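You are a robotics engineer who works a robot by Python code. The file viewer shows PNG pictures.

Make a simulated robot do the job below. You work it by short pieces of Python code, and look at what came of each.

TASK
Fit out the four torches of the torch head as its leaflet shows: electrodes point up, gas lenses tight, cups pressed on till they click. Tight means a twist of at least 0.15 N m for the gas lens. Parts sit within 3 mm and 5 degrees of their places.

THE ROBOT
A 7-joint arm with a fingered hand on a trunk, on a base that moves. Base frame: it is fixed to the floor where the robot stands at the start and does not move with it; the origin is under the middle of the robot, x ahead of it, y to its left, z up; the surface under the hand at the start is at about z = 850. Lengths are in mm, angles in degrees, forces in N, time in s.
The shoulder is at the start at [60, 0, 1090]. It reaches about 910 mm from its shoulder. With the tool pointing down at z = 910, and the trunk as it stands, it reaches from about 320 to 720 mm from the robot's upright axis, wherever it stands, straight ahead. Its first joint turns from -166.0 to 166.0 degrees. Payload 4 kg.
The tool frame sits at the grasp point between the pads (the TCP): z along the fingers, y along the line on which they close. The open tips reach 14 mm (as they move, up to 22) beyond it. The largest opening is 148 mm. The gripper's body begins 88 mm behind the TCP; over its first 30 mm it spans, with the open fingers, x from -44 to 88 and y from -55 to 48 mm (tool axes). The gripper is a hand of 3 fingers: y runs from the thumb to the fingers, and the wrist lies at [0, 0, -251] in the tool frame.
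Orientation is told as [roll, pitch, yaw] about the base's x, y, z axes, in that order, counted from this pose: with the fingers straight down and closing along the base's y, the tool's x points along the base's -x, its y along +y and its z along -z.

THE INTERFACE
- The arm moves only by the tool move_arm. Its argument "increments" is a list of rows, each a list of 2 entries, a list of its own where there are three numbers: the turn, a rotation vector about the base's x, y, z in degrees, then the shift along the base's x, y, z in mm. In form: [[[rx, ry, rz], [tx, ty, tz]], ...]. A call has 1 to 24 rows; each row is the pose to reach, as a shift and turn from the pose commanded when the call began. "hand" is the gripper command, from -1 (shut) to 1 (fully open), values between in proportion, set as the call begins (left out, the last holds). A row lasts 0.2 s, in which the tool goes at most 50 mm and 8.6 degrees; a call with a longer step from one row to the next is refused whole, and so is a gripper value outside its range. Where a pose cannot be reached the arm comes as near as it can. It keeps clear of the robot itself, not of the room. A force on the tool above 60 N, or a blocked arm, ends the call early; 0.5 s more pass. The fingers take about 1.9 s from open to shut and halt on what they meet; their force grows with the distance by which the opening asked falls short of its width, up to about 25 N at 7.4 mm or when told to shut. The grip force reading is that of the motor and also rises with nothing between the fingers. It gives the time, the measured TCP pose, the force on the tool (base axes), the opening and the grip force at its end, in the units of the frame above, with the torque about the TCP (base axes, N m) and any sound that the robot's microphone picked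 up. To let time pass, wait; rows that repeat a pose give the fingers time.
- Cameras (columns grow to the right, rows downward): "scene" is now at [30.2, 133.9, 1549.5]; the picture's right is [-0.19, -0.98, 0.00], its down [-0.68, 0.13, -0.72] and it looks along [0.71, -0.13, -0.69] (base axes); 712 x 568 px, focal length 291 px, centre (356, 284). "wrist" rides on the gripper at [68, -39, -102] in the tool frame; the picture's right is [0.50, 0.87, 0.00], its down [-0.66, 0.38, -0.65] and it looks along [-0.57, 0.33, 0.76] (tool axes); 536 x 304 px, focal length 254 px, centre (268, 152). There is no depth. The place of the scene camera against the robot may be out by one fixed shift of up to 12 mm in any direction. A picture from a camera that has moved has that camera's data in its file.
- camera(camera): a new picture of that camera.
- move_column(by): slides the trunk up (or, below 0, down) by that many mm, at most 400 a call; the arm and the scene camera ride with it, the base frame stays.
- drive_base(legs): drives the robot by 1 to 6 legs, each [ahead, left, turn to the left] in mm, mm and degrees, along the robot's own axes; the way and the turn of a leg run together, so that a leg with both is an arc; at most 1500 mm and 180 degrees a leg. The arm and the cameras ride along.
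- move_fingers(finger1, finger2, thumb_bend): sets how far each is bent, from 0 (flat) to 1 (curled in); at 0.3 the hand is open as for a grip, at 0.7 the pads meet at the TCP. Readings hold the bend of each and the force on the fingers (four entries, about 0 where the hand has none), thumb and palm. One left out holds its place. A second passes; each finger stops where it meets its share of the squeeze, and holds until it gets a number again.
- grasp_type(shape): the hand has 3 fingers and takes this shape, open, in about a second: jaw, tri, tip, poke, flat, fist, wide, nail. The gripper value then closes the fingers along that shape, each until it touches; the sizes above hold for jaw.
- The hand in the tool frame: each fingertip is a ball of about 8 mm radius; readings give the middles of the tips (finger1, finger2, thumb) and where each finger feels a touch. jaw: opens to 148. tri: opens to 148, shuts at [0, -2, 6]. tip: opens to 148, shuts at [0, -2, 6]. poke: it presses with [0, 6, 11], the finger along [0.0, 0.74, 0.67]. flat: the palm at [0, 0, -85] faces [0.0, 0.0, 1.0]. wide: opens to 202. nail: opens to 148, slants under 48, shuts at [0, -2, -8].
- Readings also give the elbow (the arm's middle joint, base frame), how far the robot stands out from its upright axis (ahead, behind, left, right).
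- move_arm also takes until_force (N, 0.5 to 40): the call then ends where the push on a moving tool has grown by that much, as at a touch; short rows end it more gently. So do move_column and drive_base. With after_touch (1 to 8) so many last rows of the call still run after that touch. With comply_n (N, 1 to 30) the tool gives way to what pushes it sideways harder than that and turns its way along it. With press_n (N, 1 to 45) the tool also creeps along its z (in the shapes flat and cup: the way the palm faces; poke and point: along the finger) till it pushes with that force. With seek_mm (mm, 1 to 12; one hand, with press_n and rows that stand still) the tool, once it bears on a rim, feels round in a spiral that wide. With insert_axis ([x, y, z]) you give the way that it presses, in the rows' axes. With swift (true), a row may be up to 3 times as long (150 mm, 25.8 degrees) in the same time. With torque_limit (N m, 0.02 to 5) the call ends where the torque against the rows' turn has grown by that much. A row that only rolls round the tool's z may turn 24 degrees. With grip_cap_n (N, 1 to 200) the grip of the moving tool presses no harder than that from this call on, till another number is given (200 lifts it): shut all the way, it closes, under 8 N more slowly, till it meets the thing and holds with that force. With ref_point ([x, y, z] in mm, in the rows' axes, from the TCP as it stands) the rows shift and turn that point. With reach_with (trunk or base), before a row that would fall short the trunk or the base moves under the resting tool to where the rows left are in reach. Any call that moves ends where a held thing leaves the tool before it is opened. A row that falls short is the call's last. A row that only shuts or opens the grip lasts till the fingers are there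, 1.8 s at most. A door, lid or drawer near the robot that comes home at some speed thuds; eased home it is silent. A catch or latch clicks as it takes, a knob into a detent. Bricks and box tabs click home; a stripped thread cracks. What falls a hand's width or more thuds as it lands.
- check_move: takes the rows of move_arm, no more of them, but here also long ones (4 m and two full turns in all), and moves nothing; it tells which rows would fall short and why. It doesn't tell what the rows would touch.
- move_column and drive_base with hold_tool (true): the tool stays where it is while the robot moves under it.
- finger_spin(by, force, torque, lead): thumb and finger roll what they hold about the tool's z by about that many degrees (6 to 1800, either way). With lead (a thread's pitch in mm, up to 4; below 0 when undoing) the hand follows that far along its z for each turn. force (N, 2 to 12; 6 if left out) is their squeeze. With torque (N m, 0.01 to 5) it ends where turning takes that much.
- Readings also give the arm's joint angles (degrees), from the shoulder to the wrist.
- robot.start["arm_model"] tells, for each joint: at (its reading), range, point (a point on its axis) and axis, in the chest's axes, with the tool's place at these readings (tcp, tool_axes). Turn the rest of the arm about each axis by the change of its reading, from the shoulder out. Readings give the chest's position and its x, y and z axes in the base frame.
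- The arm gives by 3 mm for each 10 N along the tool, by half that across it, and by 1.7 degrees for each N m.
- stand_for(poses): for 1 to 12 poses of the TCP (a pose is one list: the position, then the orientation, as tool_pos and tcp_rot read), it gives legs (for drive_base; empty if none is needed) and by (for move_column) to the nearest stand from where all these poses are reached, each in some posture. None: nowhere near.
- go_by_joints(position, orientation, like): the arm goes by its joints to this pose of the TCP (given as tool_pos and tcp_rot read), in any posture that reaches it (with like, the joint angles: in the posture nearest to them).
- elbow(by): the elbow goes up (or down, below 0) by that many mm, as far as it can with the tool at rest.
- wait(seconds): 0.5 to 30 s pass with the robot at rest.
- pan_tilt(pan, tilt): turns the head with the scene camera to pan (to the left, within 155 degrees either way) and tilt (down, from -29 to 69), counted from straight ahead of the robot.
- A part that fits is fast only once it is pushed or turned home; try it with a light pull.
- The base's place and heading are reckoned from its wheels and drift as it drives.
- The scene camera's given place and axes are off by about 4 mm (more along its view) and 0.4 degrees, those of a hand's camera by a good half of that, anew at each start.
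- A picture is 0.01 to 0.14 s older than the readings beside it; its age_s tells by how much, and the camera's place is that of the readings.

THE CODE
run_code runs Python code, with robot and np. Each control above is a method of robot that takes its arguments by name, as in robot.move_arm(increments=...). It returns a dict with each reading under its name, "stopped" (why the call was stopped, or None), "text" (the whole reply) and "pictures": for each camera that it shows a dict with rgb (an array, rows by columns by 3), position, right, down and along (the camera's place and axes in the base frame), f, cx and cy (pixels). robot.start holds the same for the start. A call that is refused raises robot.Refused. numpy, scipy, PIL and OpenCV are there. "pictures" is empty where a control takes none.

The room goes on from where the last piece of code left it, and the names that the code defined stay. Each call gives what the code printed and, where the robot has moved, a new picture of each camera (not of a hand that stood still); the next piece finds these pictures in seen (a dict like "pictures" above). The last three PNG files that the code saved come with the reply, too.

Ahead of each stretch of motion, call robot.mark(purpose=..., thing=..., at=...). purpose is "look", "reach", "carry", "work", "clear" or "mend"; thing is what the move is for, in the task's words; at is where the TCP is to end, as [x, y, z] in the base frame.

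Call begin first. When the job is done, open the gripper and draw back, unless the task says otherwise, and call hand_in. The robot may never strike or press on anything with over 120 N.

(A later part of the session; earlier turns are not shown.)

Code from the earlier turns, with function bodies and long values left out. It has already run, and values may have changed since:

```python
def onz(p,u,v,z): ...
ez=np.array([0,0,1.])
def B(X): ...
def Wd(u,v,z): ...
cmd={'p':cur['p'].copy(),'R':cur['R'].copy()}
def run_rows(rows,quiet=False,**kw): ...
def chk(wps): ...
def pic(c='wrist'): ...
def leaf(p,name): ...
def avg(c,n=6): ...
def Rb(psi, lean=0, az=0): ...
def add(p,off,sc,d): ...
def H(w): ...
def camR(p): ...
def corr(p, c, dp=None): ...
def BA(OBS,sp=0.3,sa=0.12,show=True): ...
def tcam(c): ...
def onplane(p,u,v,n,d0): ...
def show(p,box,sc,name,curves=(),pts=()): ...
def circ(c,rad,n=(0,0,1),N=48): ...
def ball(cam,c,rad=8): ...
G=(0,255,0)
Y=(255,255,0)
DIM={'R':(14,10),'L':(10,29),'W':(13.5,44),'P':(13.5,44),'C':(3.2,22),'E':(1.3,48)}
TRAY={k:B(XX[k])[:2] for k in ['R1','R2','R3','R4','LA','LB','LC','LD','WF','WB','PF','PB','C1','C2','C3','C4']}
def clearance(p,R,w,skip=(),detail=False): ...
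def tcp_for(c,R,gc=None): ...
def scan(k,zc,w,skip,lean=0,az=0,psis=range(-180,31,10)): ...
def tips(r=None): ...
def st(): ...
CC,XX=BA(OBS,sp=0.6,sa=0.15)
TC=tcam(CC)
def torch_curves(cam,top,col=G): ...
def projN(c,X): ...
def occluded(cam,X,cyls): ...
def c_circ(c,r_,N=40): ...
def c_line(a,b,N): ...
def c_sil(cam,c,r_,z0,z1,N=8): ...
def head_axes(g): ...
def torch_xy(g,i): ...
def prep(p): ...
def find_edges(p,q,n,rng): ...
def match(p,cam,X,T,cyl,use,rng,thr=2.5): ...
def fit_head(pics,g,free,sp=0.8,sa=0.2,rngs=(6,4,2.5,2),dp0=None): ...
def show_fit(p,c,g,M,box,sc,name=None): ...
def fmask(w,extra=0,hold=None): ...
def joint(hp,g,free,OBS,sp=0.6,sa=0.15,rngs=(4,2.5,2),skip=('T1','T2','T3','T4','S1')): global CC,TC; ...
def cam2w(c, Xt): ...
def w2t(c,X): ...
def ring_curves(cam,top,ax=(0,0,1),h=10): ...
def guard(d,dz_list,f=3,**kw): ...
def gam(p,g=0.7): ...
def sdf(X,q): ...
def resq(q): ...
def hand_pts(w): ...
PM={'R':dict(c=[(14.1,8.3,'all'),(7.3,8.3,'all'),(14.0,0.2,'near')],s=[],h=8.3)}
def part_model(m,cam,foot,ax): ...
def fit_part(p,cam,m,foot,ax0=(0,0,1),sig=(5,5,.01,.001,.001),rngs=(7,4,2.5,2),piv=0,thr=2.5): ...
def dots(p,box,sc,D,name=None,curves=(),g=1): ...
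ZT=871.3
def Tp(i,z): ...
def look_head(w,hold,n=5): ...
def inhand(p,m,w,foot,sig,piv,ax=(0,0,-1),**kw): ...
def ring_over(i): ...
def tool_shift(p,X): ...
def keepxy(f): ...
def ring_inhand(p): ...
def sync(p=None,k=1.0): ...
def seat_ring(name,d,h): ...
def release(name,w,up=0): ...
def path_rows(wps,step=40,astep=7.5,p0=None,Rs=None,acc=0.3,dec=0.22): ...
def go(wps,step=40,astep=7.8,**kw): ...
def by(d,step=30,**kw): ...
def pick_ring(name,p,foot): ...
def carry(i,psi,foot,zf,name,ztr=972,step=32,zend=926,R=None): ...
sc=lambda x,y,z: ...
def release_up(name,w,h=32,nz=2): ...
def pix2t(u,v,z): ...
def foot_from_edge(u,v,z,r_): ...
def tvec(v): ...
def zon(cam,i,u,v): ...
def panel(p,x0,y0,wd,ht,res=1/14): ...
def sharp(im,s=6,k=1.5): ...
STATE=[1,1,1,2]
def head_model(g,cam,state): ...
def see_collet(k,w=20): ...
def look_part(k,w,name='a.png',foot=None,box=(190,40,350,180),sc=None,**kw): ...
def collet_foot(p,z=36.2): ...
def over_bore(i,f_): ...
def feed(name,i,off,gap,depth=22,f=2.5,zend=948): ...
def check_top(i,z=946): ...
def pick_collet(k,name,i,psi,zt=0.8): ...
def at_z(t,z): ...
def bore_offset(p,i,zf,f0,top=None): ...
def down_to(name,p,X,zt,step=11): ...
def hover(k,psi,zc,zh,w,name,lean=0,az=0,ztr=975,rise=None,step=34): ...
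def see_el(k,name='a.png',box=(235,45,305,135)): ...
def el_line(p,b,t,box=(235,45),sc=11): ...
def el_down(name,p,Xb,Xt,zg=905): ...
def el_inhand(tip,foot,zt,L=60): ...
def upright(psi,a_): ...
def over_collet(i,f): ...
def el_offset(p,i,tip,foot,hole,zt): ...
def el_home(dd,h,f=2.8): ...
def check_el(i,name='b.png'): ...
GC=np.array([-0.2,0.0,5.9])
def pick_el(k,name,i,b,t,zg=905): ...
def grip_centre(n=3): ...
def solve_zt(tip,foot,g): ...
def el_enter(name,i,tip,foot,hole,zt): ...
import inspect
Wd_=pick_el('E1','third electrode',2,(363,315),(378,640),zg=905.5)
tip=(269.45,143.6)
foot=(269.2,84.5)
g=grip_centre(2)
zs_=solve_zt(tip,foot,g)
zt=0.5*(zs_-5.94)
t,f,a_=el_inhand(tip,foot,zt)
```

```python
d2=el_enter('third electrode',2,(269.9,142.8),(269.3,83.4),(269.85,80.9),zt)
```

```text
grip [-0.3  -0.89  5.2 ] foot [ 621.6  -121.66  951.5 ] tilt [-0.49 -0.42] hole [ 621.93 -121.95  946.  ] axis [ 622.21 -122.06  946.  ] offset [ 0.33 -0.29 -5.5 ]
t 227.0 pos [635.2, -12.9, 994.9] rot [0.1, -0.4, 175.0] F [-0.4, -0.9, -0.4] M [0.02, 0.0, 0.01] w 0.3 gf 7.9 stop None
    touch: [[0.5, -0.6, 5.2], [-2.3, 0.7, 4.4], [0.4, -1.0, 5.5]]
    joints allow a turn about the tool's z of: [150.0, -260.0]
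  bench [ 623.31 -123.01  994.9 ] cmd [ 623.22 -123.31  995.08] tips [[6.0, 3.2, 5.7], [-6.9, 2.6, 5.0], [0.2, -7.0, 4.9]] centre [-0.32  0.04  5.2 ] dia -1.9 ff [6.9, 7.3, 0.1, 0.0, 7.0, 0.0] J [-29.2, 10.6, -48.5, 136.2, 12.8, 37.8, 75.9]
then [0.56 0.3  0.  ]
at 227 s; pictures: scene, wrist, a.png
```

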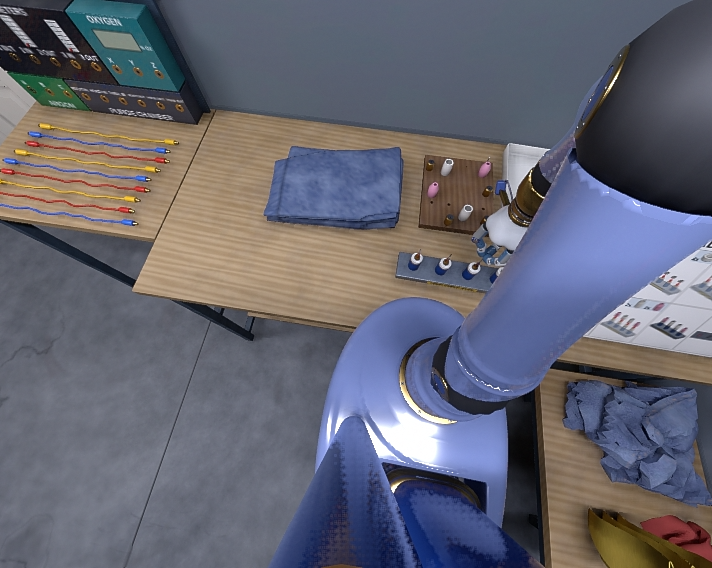

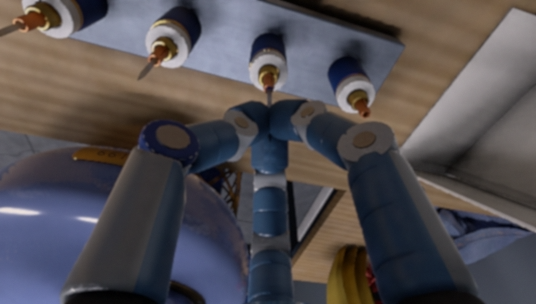

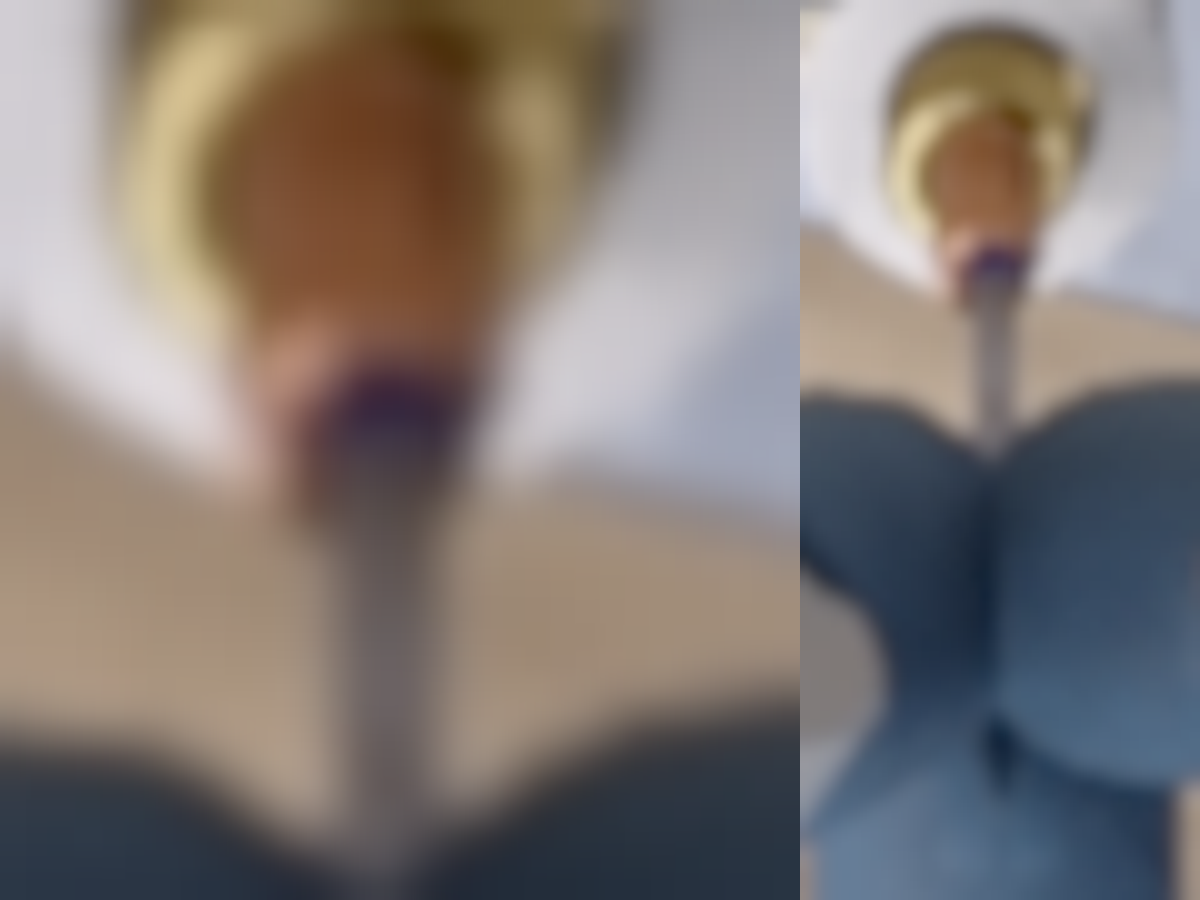

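```python
r=el_home(Wd(0.2,0.4,0),31.5)
p=avg('wrist',5);show(gam(p,.6),(240,62,300,160),10,'a.png')
```

```text
t 230.3 pos [634.6, -12.7, 962.6] rot [0.2, -0.3, 174.9] F [0.7, 0.1, 0.7] M [0.0, -0.01, 0.02] w 1.0 gf 8.4 stop stopped in row 14: the force on the tool changed by as much as was asked; the commanded pose now lies on the row's line, as far along as the tool got
    touch: [[1.8, 1.0, 6.0], [-2.0, 1.5, 4.9], [-0.2, -1.4, 5.0]]
    joints allow a turn about the tool's z of: [150.0, -320.0]
    stopped in row 14: the force on the tool changed by as much as was asked; the commanded pose now lies on the row's line, as far along as the tool got
  bench [ 622.75 -122.7   962.6 ] cmd [ 623.42 -122.91  962.6 ] tips [[6.0, 3.2, 5.7], [-7.2, 3.8, 5.2], [0.2, -7.0, 4.9]] centre [-0.75  0.29  5.27] dia -1.3 ff [6.6, 7.2, 0.1, 0.1, 6.5, 0.0] J [-24.0, 16.3, -43.8, 137.8, 21.0, 32.4, 68.3]
at 230 s; pictures: scene, wrist, a.png
```

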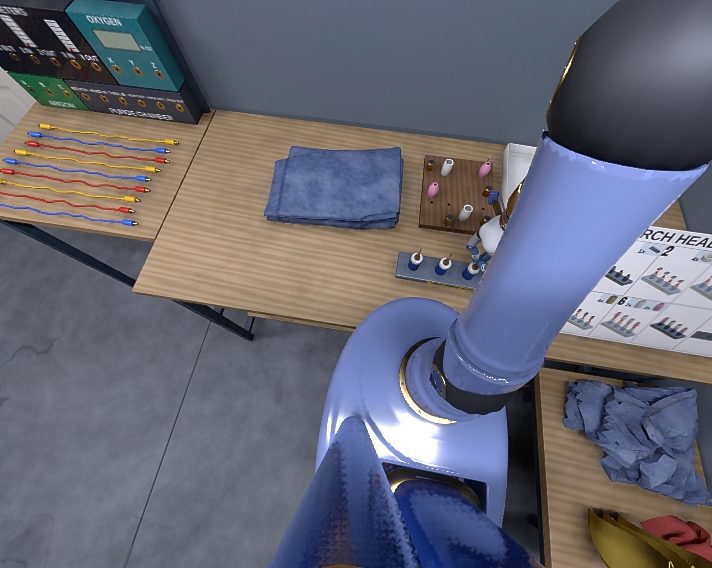

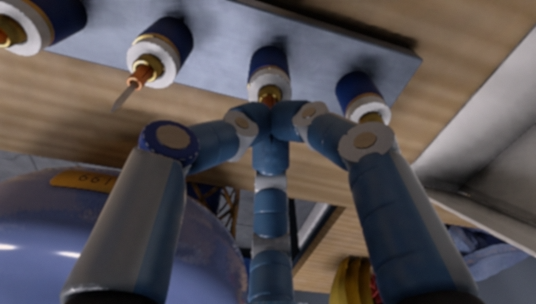

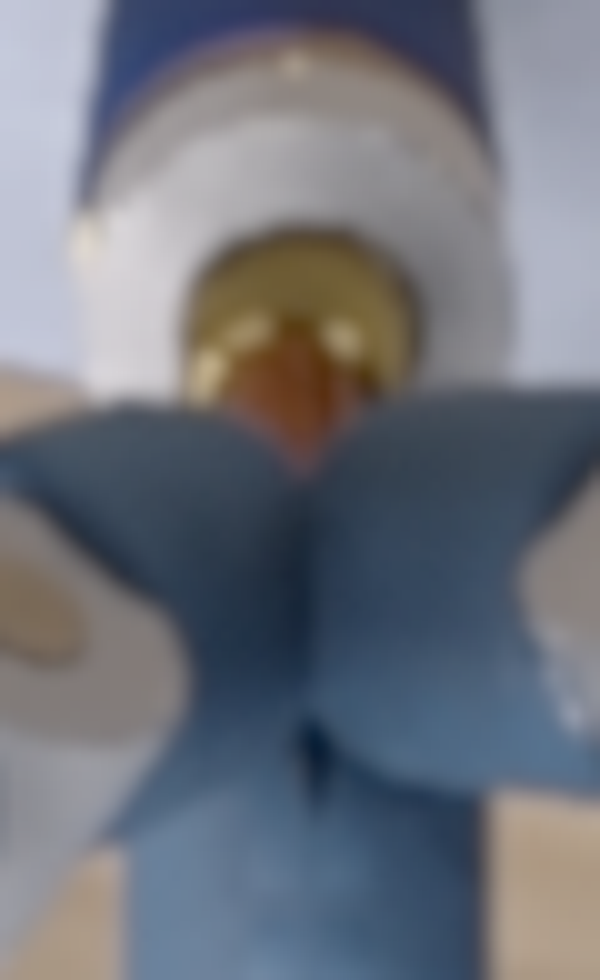

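```python
release_up('third electrode',15,h=38,nz=3);STATE[2]=3;st();pe=check_el(2)
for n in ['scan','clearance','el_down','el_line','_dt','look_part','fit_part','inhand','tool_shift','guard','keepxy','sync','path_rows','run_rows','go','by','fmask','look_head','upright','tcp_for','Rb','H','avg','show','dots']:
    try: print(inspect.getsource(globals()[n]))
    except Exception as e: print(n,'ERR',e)
print(PM,DIM,TRAY)
```

```text
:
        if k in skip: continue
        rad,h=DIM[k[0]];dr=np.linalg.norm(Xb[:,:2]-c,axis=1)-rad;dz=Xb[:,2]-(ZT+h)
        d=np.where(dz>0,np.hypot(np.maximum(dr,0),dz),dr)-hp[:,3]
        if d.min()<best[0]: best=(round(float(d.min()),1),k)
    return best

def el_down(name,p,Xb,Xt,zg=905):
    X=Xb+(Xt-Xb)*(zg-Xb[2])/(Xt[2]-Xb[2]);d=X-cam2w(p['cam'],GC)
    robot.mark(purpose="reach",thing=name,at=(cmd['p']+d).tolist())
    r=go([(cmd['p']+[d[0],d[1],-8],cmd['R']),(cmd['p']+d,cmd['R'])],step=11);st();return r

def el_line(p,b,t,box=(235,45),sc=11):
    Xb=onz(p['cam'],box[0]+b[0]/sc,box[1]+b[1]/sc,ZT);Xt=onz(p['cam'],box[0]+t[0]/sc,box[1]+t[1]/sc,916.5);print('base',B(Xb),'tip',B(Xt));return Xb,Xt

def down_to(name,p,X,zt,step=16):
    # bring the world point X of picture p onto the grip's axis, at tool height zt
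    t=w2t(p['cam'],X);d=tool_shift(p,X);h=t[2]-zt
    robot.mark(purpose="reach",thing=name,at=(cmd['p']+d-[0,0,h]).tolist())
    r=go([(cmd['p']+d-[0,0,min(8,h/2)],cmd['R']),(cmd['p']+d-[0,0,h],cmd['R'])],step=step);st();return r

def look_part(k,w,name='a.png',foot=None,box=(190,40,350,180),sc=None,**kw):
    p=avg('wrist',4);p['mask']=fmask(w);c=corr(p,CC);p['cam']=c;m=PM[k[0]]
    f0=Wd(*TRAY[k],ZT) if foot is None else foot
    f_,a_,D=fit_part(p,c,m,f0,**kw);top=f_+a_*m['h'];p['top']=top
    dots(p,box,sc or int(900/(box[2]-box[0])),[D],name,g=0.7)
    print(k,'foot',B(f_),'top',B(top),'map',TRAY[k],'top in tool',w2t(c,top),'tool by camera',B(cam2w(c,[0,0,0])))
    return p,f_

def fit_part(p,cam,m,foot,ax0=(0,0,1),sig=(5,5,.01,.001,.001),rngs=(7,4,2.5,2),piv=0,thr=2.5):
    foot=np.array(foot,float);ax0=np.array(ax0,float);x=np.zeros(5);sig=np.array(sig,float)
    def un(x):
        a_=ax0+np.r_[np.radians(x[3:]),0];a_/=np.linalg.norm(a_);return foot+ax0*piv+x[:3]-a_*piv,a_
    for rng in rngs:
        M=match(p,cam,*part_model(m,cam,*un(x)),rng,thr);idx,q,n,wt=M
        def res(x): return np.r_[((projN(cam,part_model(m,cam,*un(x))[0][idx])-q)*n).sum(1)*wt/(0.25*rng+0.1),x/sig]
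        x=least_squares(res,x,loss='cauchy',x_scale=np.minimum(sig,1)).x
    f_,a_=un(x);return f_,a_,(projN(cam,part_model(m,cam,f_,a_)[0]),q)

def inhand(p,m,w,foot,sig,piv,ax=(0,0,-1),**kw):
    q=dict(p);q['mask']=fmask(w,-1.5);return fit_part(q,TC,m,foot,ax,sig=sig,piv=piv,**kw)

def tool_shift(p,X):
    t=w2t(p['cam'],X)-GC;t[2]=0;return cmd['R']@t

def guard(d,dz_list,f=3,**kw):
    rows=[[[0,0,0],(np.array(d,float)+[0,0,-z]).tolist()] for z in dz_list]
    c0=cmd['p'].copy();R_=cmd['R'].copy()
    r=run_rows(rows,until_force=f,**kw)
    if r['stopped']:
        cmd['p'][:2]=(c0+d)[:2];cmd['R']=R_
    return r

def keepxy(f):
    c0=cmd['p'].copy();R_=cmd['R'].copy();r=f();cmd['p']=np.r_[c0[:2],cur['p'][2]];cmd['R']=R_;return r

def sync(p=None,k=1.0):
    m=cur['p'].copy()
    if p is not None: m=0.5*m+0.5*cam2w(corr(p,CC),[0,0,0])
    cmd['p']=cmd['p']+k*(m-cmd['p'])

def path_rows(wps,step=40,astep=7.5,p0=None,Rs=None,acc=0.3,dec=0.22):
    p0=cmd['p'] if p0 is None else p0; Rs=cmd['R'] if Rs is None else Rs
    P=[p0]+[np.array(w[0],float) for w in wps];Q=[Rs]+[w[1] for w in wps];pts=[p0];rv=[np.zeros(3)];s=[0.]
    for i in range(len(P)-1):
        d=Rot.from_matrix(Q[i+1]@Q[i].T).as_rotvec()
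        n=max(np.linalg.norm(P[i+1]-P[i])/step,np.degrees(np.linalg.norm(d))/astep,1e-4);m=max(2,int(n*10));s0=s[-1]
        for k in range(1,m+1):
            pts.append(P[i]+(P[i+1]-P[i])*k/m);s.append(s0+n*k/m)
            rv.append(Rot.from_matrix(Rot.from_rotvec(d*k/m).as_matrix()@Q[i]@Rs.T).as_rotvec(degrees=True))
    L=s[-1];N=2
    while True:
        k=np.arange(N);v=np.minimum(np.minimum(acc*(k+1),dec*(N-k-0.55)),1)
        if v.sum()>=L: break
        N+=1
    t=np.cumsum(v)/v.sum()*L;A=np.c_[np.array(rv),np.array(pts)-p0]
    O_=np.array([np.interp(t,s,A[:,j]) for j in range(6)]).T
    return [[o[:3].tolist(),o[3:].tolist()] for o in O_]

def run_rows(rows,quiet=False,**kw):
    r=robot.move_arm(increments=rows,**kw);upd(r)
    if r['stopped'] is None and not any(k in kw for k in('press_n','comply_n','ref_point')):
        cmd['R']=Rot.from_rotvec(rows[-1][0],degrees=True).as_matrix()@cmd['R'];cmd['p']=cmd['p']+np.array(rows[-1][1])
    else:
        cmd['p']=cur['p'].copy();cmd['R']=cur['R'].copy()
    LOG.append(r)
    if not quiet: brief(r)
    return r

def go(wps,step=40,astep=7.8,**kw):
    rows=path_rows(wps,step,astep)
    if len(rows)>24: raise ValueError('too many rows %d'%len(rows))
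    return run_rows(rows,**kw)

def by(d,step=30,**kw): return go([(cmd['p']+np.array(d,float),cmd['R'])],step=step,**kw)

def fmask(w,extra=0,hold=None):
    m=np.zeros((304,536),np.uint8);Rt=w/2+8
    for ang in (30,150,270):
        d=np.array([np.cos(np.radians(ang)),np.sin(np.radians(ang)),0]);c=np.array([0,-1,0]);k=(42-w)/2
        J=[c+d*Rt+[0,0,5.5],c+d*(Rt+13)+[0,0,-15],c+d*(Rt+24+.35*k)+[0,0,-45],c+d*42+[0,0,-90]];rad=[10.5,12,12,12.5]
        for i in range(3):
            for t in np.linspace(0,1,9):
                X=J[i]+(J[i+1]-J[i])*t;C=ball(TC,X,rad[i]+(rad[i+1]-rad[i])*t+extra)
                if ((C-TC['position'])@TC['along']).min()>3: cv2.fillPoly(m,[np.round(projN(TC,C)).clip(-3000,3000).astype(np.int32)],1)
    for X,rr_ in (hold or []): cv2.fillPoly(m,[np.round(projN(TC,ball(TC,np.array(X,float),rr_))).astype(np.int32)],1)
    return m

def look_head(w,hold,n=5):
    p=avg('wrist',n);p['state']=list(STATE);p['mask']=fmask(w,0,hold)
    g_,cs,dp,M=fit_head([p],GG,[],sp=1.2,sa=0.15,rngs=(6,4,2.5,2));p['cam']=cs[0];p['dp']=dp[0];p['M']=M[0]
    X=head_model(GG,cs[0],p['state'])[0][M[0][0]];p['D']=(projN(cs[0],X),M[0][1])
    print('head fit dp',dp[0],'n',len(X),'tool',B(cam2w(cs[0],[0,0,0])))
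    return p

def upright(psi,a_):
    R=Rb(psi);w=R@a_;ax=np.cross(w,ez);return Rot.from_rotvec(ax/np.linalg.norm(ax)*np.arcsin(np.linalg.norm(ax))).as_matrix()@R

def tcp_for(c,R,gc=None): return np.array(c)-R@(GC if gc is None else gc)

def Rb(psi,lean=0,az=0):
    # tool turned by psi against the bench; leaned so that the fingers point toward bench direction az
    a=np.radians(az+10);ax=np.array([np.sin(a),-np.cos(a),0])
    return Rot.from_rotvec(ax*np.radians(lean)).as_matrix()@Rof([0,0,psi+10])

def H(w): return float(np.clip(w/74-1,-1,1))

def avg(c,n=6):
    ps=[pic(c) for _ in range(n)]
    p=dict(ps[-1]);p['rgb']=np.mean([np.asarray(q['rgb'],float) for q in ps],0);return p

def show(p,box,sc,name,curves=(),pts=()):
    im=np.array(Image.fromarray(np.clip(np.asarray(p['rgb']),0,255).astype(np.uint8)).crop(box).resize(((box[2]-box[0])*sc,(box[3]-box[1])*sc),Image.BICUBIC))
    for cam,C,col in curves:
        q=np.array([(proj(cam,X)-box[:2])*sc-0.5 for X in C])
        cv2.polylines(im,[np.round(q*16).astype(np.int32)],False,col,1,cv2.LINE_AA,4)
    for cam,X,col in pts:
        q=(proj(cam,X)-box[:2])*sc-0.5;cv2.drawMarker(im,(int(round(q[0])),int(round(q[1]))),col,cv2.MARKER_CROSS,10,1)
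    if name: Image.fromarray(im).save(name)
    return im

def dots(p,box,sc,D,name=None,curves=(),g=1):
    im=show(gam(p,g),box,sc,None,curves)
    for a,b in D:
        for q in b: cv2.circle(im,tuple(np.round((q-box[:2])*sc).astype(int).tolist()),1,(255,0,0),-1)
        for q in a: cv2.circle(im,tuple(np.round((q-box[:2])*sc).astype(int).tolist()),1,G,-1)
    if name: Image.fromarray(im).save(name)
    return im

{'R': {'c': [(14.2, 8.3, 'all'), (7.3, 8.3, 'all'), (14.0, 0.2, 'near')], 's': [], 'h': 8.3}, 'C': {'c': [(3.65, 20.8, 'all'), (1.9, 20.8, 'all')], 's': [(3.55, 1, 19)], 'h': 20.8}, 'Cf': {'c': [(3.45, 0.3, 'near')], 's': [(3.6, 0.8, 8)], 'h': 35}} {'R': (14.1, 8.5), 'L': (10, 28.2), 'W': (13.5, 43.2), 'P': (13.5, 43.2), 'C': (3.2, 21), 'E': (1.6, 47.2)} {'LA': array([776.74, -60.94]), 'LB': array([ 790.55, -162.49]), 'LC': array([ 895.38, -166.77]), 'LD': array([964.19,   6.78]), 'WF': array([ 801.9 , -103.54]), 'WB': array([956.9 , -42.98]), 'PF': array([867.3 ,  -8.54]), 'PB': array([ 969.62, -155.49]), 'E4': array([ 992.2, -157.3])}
at 233 s; pictures: scene, wrist, b.png
```

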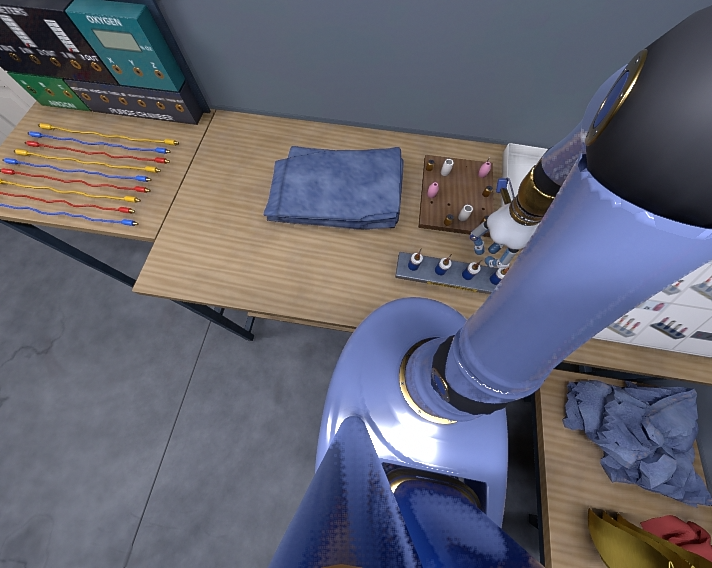

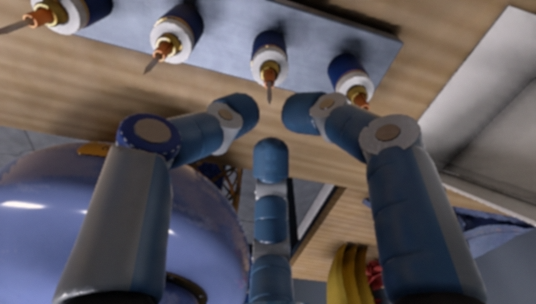

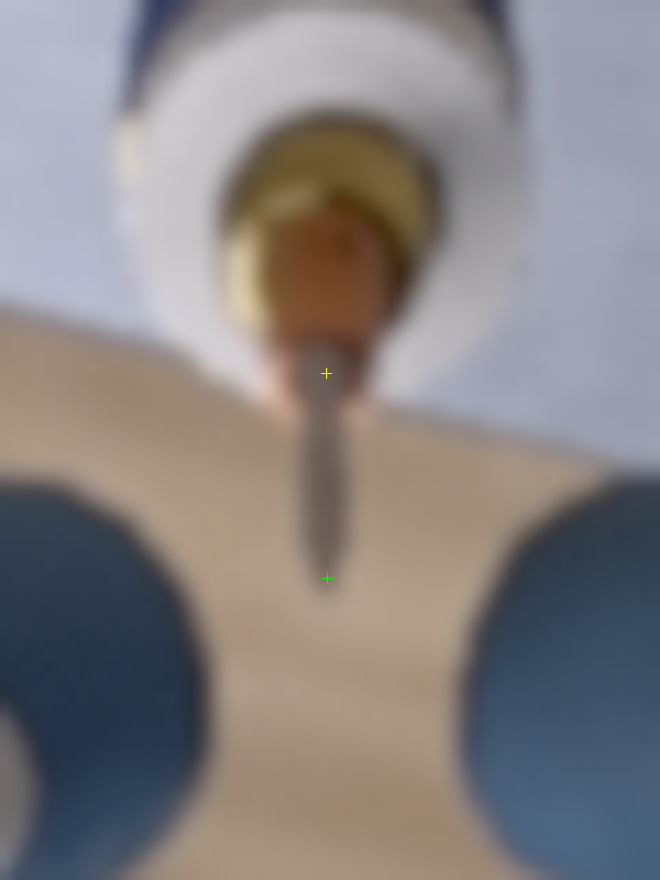

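```python
c=corr(Wd_,CC)
def cupcurves(c,k,rt): 
    x=TRAY[k];return [(c,circ(Wd(*x,ZT),13.5),G),(c,circ(Wd(*x,914.5),rt),Y)]
show(gam(Wd_,.7),(370,85,450,165),11,'a.png',cupcurves(c,'PB',7.5),pts=[(c,Wd(*TRAY['E4'],ZT),Y),(c,Wd(*TRAY['E4'],917),G)])
s=avg('scene',6)
show(gam(s,.8),(410,148,505,238),10,'b.png')
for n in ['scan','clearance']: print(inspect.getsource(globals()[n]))
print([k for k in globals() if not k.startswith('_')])
```

```text
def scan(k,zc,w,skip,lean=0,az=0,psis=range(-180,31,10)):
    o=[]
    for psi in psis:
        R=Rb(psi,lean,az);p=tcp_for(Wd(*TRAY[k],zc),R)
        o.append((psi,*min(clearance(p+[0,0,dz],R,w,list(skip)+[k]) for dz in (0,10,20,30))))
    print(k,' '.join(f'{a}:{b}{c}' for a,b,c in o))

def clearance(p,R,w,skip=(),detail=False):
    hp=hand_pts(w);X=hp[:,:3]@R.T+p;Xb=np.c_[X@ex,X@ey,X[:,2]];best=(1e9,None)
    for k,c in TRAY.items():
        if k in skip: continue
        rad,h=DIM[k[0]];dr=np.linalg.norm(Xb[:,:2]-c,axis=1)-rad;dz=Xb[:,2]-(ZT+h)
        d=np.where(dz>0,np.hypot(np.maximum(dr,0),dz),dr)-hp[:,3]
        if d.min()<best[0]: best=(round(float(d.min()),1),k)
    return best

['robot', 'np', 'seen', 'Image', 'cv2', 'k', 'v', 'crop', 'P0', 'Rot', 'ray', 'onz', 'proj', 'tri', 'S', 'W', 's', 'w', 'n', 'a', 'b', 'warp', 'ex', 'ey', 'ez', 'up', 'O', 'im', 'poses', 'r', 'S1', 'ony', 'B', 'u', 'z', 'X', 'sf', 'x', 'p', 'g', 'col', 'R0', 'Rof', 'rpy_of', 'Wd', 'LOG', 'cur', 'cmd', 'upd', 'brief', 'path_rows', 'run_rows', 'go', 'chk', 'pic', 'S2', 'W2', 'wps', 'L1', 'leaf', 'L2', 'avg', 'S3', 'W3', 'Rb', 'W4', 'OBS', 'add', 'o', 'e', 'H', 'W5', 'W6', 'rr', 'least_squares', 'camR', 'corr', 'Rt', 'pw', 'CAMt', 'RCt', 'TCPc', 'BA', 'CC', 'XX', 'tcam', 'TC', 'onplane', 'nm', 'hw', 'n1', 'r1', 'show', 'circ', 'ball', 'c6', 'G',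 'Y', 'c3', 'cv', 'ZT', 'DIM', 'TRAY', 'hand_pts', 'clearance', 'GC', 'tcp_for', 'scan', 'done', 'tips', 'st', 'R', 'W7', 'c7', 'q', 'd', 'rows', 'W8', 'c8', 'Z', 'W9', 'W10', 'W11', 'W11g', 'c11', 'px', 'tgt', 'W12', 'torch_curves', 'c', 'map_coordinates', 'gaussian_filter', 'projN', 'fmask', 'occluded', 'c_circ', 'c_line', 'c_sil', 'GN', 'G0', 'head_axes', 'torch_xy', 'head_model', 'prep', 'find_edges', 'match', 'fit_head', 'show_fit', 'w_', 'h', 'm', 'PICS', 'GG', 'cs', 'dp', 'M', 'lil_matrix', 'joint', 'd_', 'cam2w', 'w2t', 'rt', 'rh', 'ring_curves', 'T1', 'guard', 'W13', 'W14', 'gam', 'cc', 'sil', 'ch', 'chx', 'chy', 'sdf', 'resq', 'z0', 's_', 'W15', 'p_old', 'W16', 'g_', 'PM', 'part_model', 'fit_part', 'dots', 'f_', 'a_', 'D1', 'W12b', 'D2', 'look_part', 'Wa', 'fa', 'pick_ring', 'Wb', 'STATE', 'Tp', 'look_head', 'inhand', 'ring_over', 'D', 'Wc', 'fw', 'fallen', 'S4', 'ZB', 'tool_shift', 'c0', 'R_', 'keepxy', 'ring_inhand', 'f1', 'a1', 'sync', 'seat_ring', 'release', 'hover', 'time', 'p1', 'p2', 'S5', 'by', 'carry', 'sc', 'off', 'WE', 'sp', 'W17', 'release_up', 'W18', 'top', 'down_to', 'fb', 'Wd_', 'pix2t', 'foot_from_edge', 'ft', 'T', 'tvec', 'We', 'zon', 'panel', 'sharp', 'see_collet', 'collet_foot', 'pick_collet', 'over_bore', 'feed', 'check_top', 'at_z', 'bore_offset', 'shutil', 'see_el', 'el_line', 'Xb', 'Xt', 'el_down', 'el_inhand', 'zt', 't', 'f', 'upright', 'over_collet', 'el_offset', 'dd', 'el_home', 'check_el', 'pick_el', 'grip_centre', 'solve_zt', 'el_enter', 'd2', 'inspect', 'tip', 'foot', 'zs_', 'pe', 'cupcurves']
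at 233 s; pictures: a.png, b.png
```

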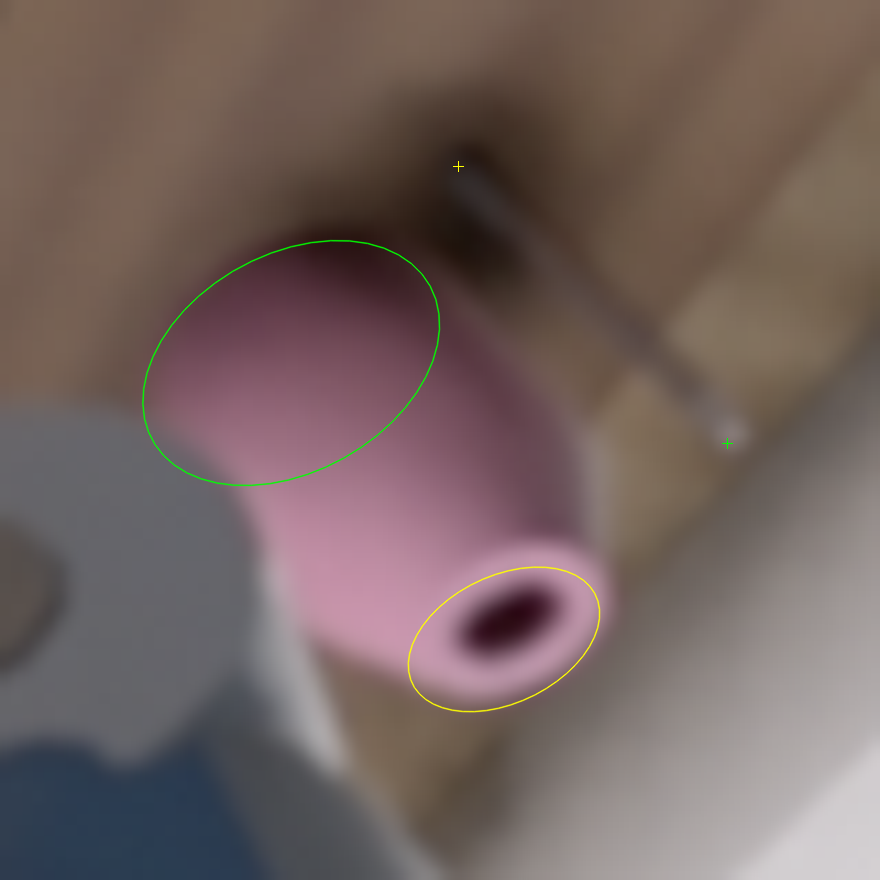

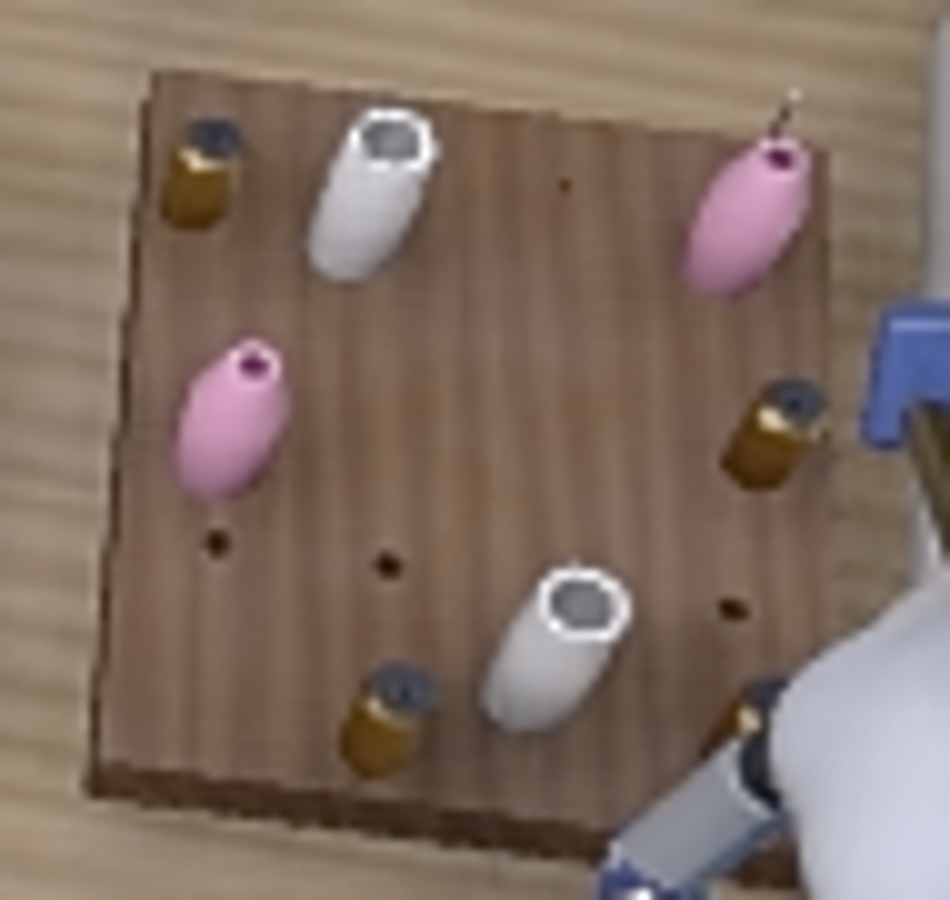

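```python
TRAY['PB']=np.array([970.3,-155.6])
for lean in (2,3,4):
    R=Rb(-155,lean,-10)
    print(lean);chk([(tcp_for(Wd(800,-140,1000),R),Rb(-175,1,-10)),(tcp_for(Wd(*TRAY['E4'],985),R),R),(tcp_for(Wd(*TRAY['E4'],909),R),R)])
cv=[(c,circ(Wd(970.3,-155.6,z),r_),col) for z,r_,col in((ZT,13.5,G),(897,13.5,G),(900,13.5,Y),(907,10.5,(0,255,255)),(914.5,7.5,Y))]
show(gam(Wd_,.7),(370,85,450,165),11,'a.png',cv)
```

```text
2
every row is in reach
fingertips at the last pose, as now bent (base frame): [[1019.0, 18.0, 910.0], [998.0, 3.0, 909.0], [995.0, 30.0, 909.0]]
3
every row is in reach
fingertips at the last pose, as now bent (base frame): [[1019.0, 18.0, 910.0], [998.0, 3.0, 909.0], [995.0, 30.0, 909.0]]
4
every row is in reach
fingertips at the last pose, as now bent (base frame): [[1019.0, 18.0, 911.0], [998.0, 3.0, 909.0], [995.0, 30.0, 909.0]]
at 233 s; pictures: scene, wrist, a.png
```

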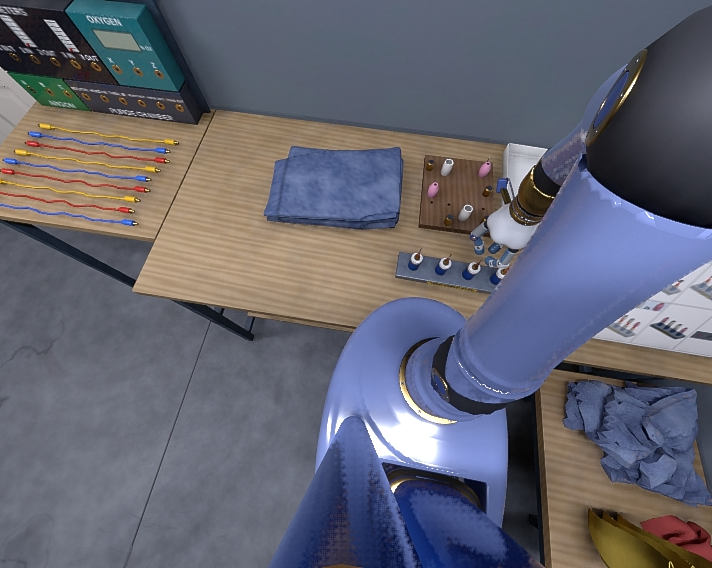

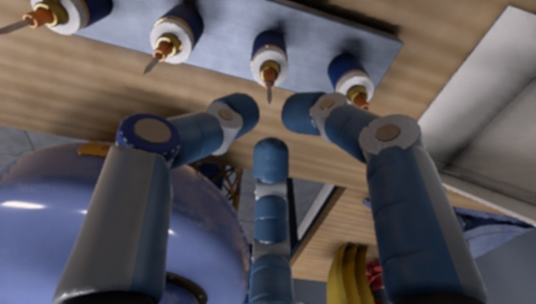

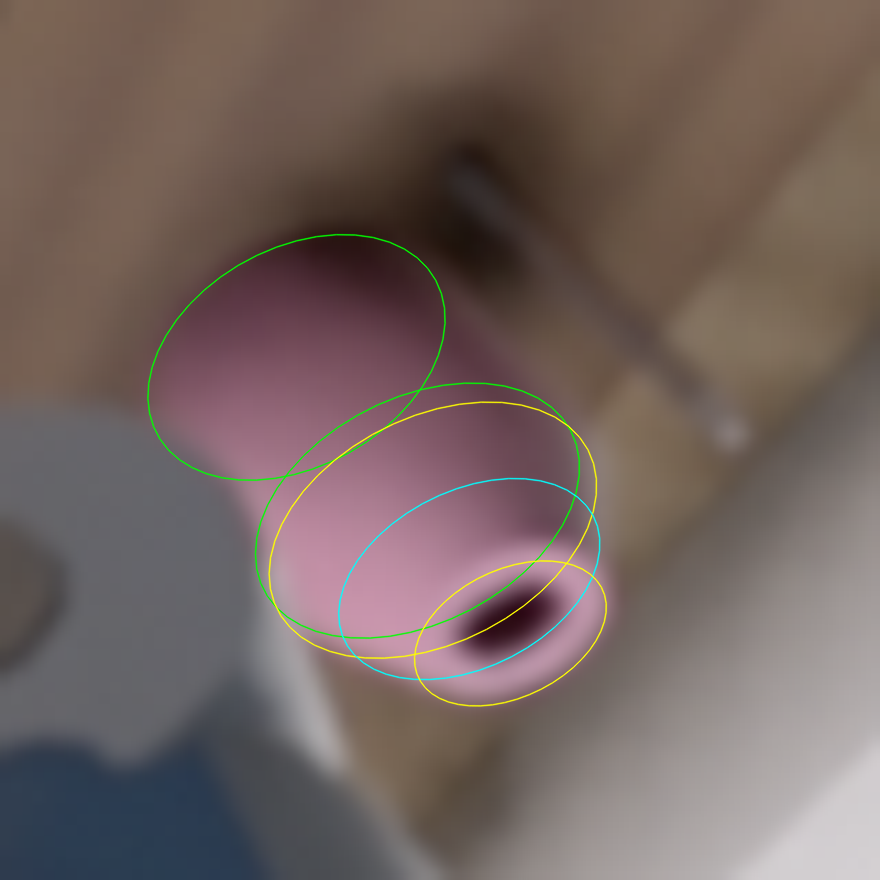

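```python
hover('E4',-155,909,952,15,'fourth electrode',lean=3,az=-10,rise=0,ztr=1003)
Wa=see_el('E4');c=Wa['cam']
cv=[(c,circ(Wd(*TRAY['PB'],z),r_),col) for z,r_,col in((ZT,13.5,G),(899,13.5,Y),(914.5,7.5,Y))]
show(gam(Wa,.7),(215,55,315,155),10,'b.png',cv)
```

```text
t 236.8 pos [1004.5, 17.2, 952.1] rot [1.5, 2.6, -145.3] F [-0.3, 0.8, 0.4] M [0.03, -0.03, -0.01] w 13.8 gf 0.0 stop None
    joints allow a turn about the tool's z of: [130.0, -230.0]
  bench [ 992.23 -157.49  952.1 ] cmd [ 992.08 -157.16  952.  ] tips [[12.7, 8.5, 5.2], [-13.2, 7.9, 6.2], [0.0, -14.8, 5.8]] centre [-0.07  0.35  5.73] dia 14.3 ff [0.0, 0.0, 0.1, 0.0, 0.0, 0.1] J [3.8, 71.2, -24.7, 32.5, 24.4, 76.1, 48.1]
at 237 s; pictures: scene, wrist, a.png, b.png
```

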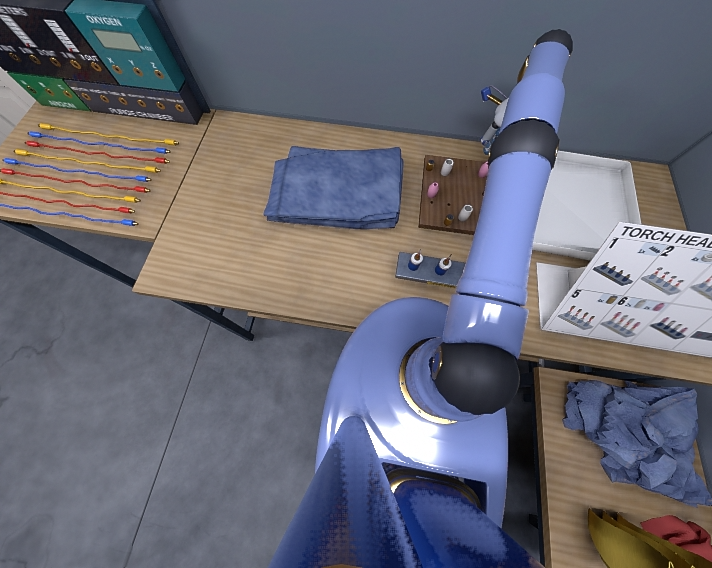

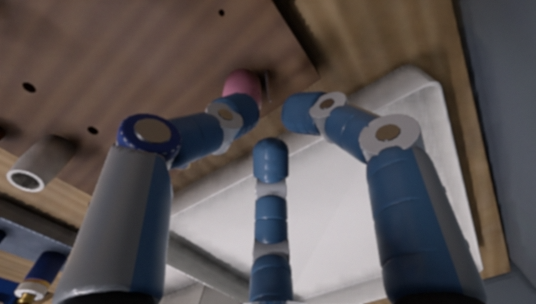

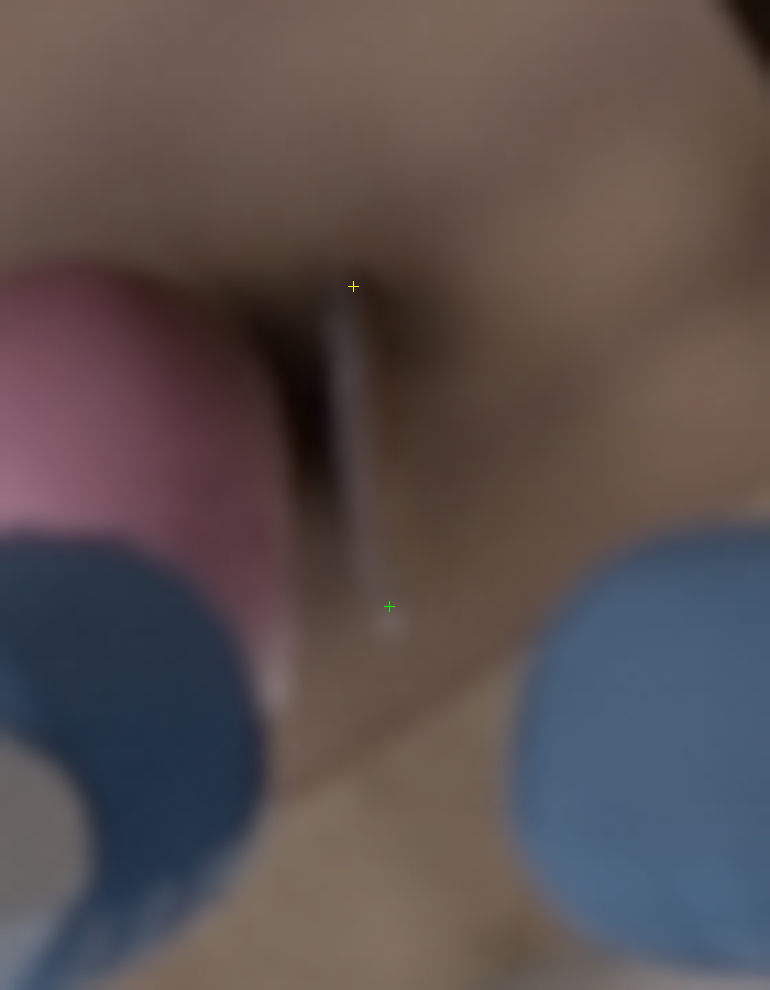

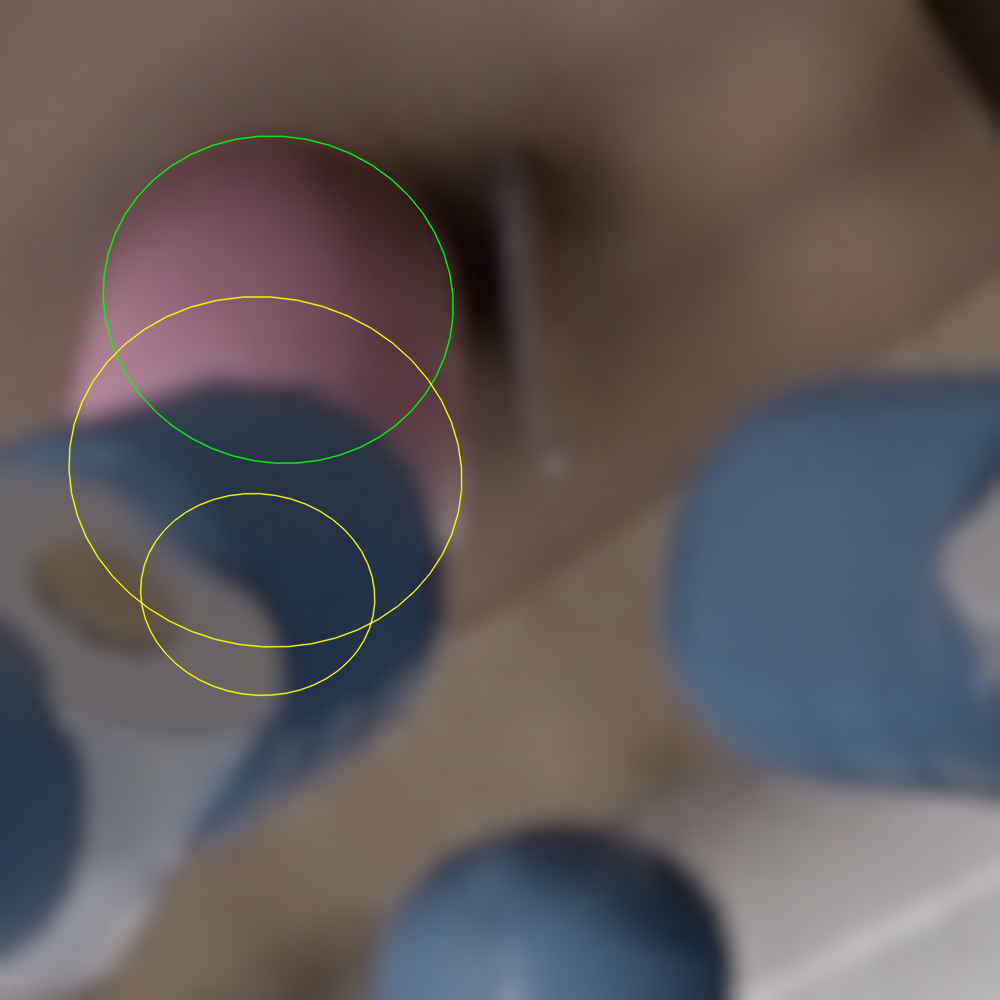

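```python
Xb,Xt=el_line(Wa,(345,300),(390,626))
sh=Wd(2.0,-0.17,0)
zg=910;X=Xb+(Xt-Xb)*(zg-Xb[2])/(Xt[2]-Xb[2])+sh;d=X-cam2w(Wa['cam'],GC);print(B(d))
robot.mark(purpose="reach",thing='fourth electrode',at=(cmd['p']+d).tolist())
r=run_rows(path_rows([(cmd['p']+[d[0],d[1],-8],cmd['R']),(cmd['p']+d,cmd['R'])],9,dec=0.15));st()
p0=avg('wrist',6);c=corr(p0,CC);print('tool by camera',B(cam2w(c,[0,0,0])),'GC',B(cam2w(c,GC)))
cv=[(c,circ(Wd(*TRAY['PB'],z),r_),col) for z,r_,col in((ZT,13.5,G),(899,13.5,Y),(914.5,7.5,Y))]
show(gam(p0,.6),(205,65,305,165),10,'a.png',cv,pts=[(c,Xb,Y),(c,Xt,G),(TC,np.array([-.2,0,5.9]),(255,0,0))])
```

```text
base [ 991.17 -157.68  871.3 ] tip [ 991.44 -158.53  916.5 ]
[  2.46  -1.33 -36.67]
t 238.9 pos [1004.7, 17.8, 916.1] rot [1.5, 2.6, -145.3] F [0.6, 0.4, 0.5] M [-0.01, -0.01, 0.0] w 13.8 gf 0.1 stop None
    joints allow a turn about the tool's z of: [130.0, -230.0]
  bench [ 992.53 -156.93  916.1 ] cmd [ 994.53 -158.49  915.33] tips [[12.7, 8.5, 5.2], [-13.2, 7.9, 6.2], [0.0, -14.8, 5.8]] centre [-0.07  0.35  5.73] dia 14.3 ff [0.0, 0.1, 0.1, 0.0, 0.1, 0.0] J [4.1, 74.7, -24.1, 31.7, 24.6, 73.3, 48.2]
tool by camera [ 993.05 -156.74  916.89] GC [ 993.17 -156.85  910.99]
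at 239 s; pictures: scene, wrist, a.png
```

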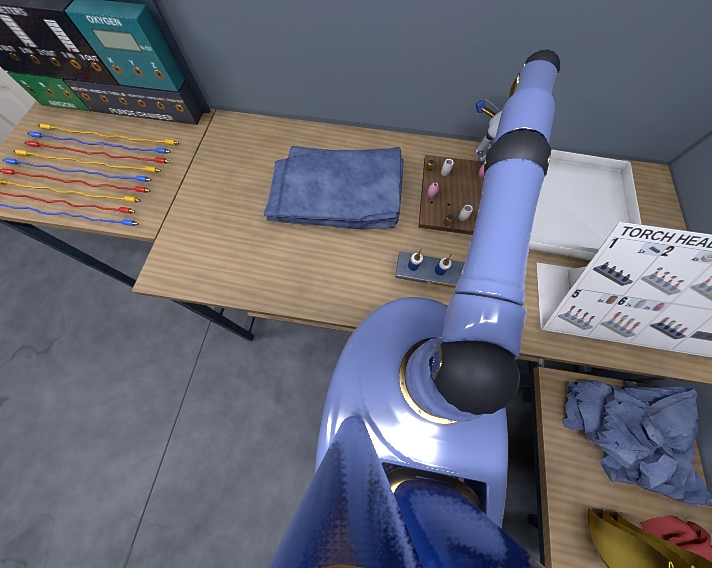

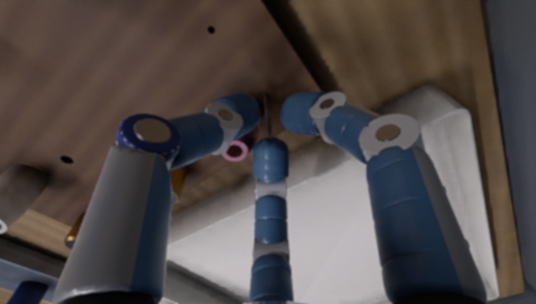

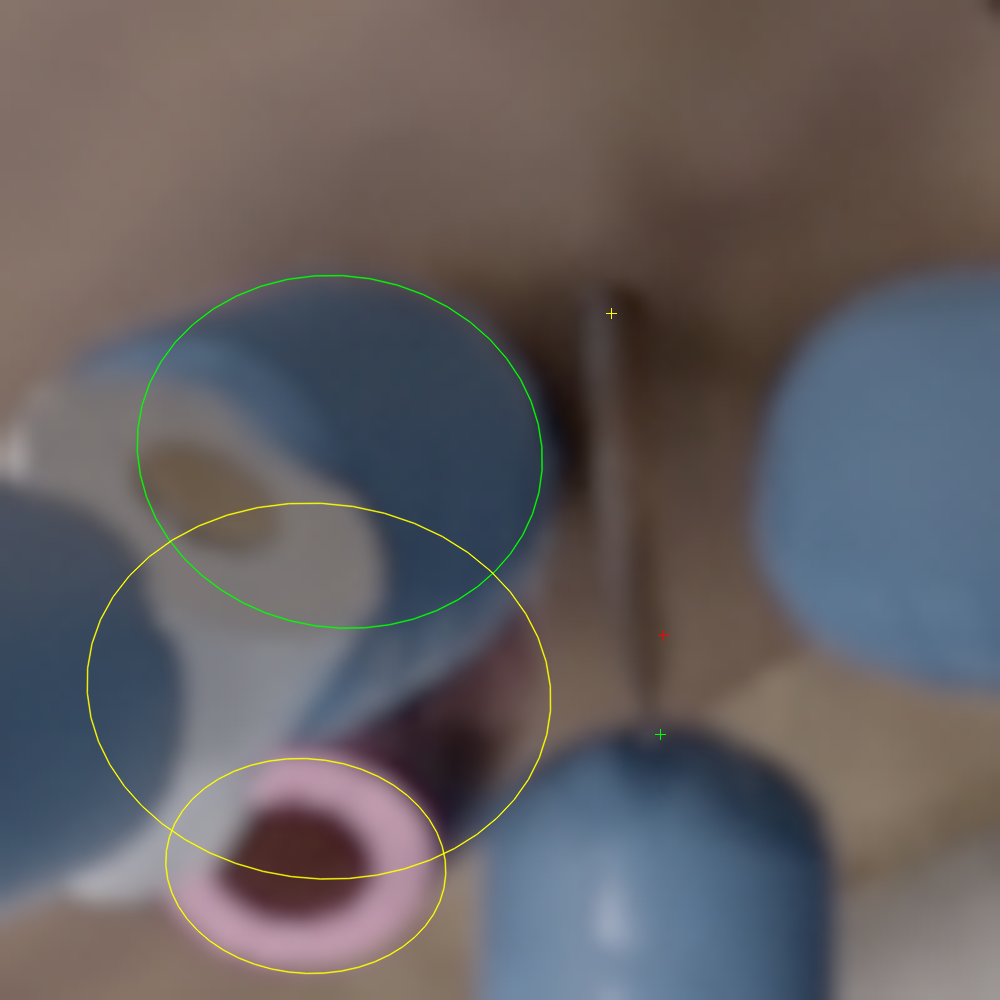

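```python
Ct=w2t(c,onz(c,205+29.8,65+86.2,914.5));Et=w2t(c,onz(c,205+65.3,65+72.8,916.8));print('cup top',Ct,'el tip',Et,np.linalg.norm((Ct-Et)[:2]))
upv=cmd['R'].T@ez
for ang in (30,150,270):
    dv=np.array([np.cos(np.radians(ang)),np.sin(np.radians(ang)),0]);o=[]
    for rho in (15,13,11,9,7.3):
        q=np.array([-.2,0,5.9])+dv*rho-Ct;h_=-(q@upv);rr_=np.linalg.norm(q+h_*upv);o.append(round((rr_-(7.5+h_*6/15.5))*np.cos(np.arctan(6/15.5)),1))
    print(ang,'depth under cup top',round(h_,1),o)
```

```text
cup top [-20.02 -11.17   1.2 ] el tip [-1.82  0.29  0.01] 21.511944959725188
30 depth under cup top 3.1 [np.float64(27.4), np.float64(25.5), np.float64(23.6), np.float64(21.7), np.float64(20.1)]
150 depth under cup top 3.7 [np.float64(10.3), np.float64(10.1), np.float64(10.1), np.float64(10.3), np.float64(10.6)]
270 depth under cup top 3.7 [np.float64(10.5), np.float64(10.3), np.float64(10.3), np.float64(10.4), np.float64(10.7)]
at 239 s; pictures: none, as the robot has not moved
```

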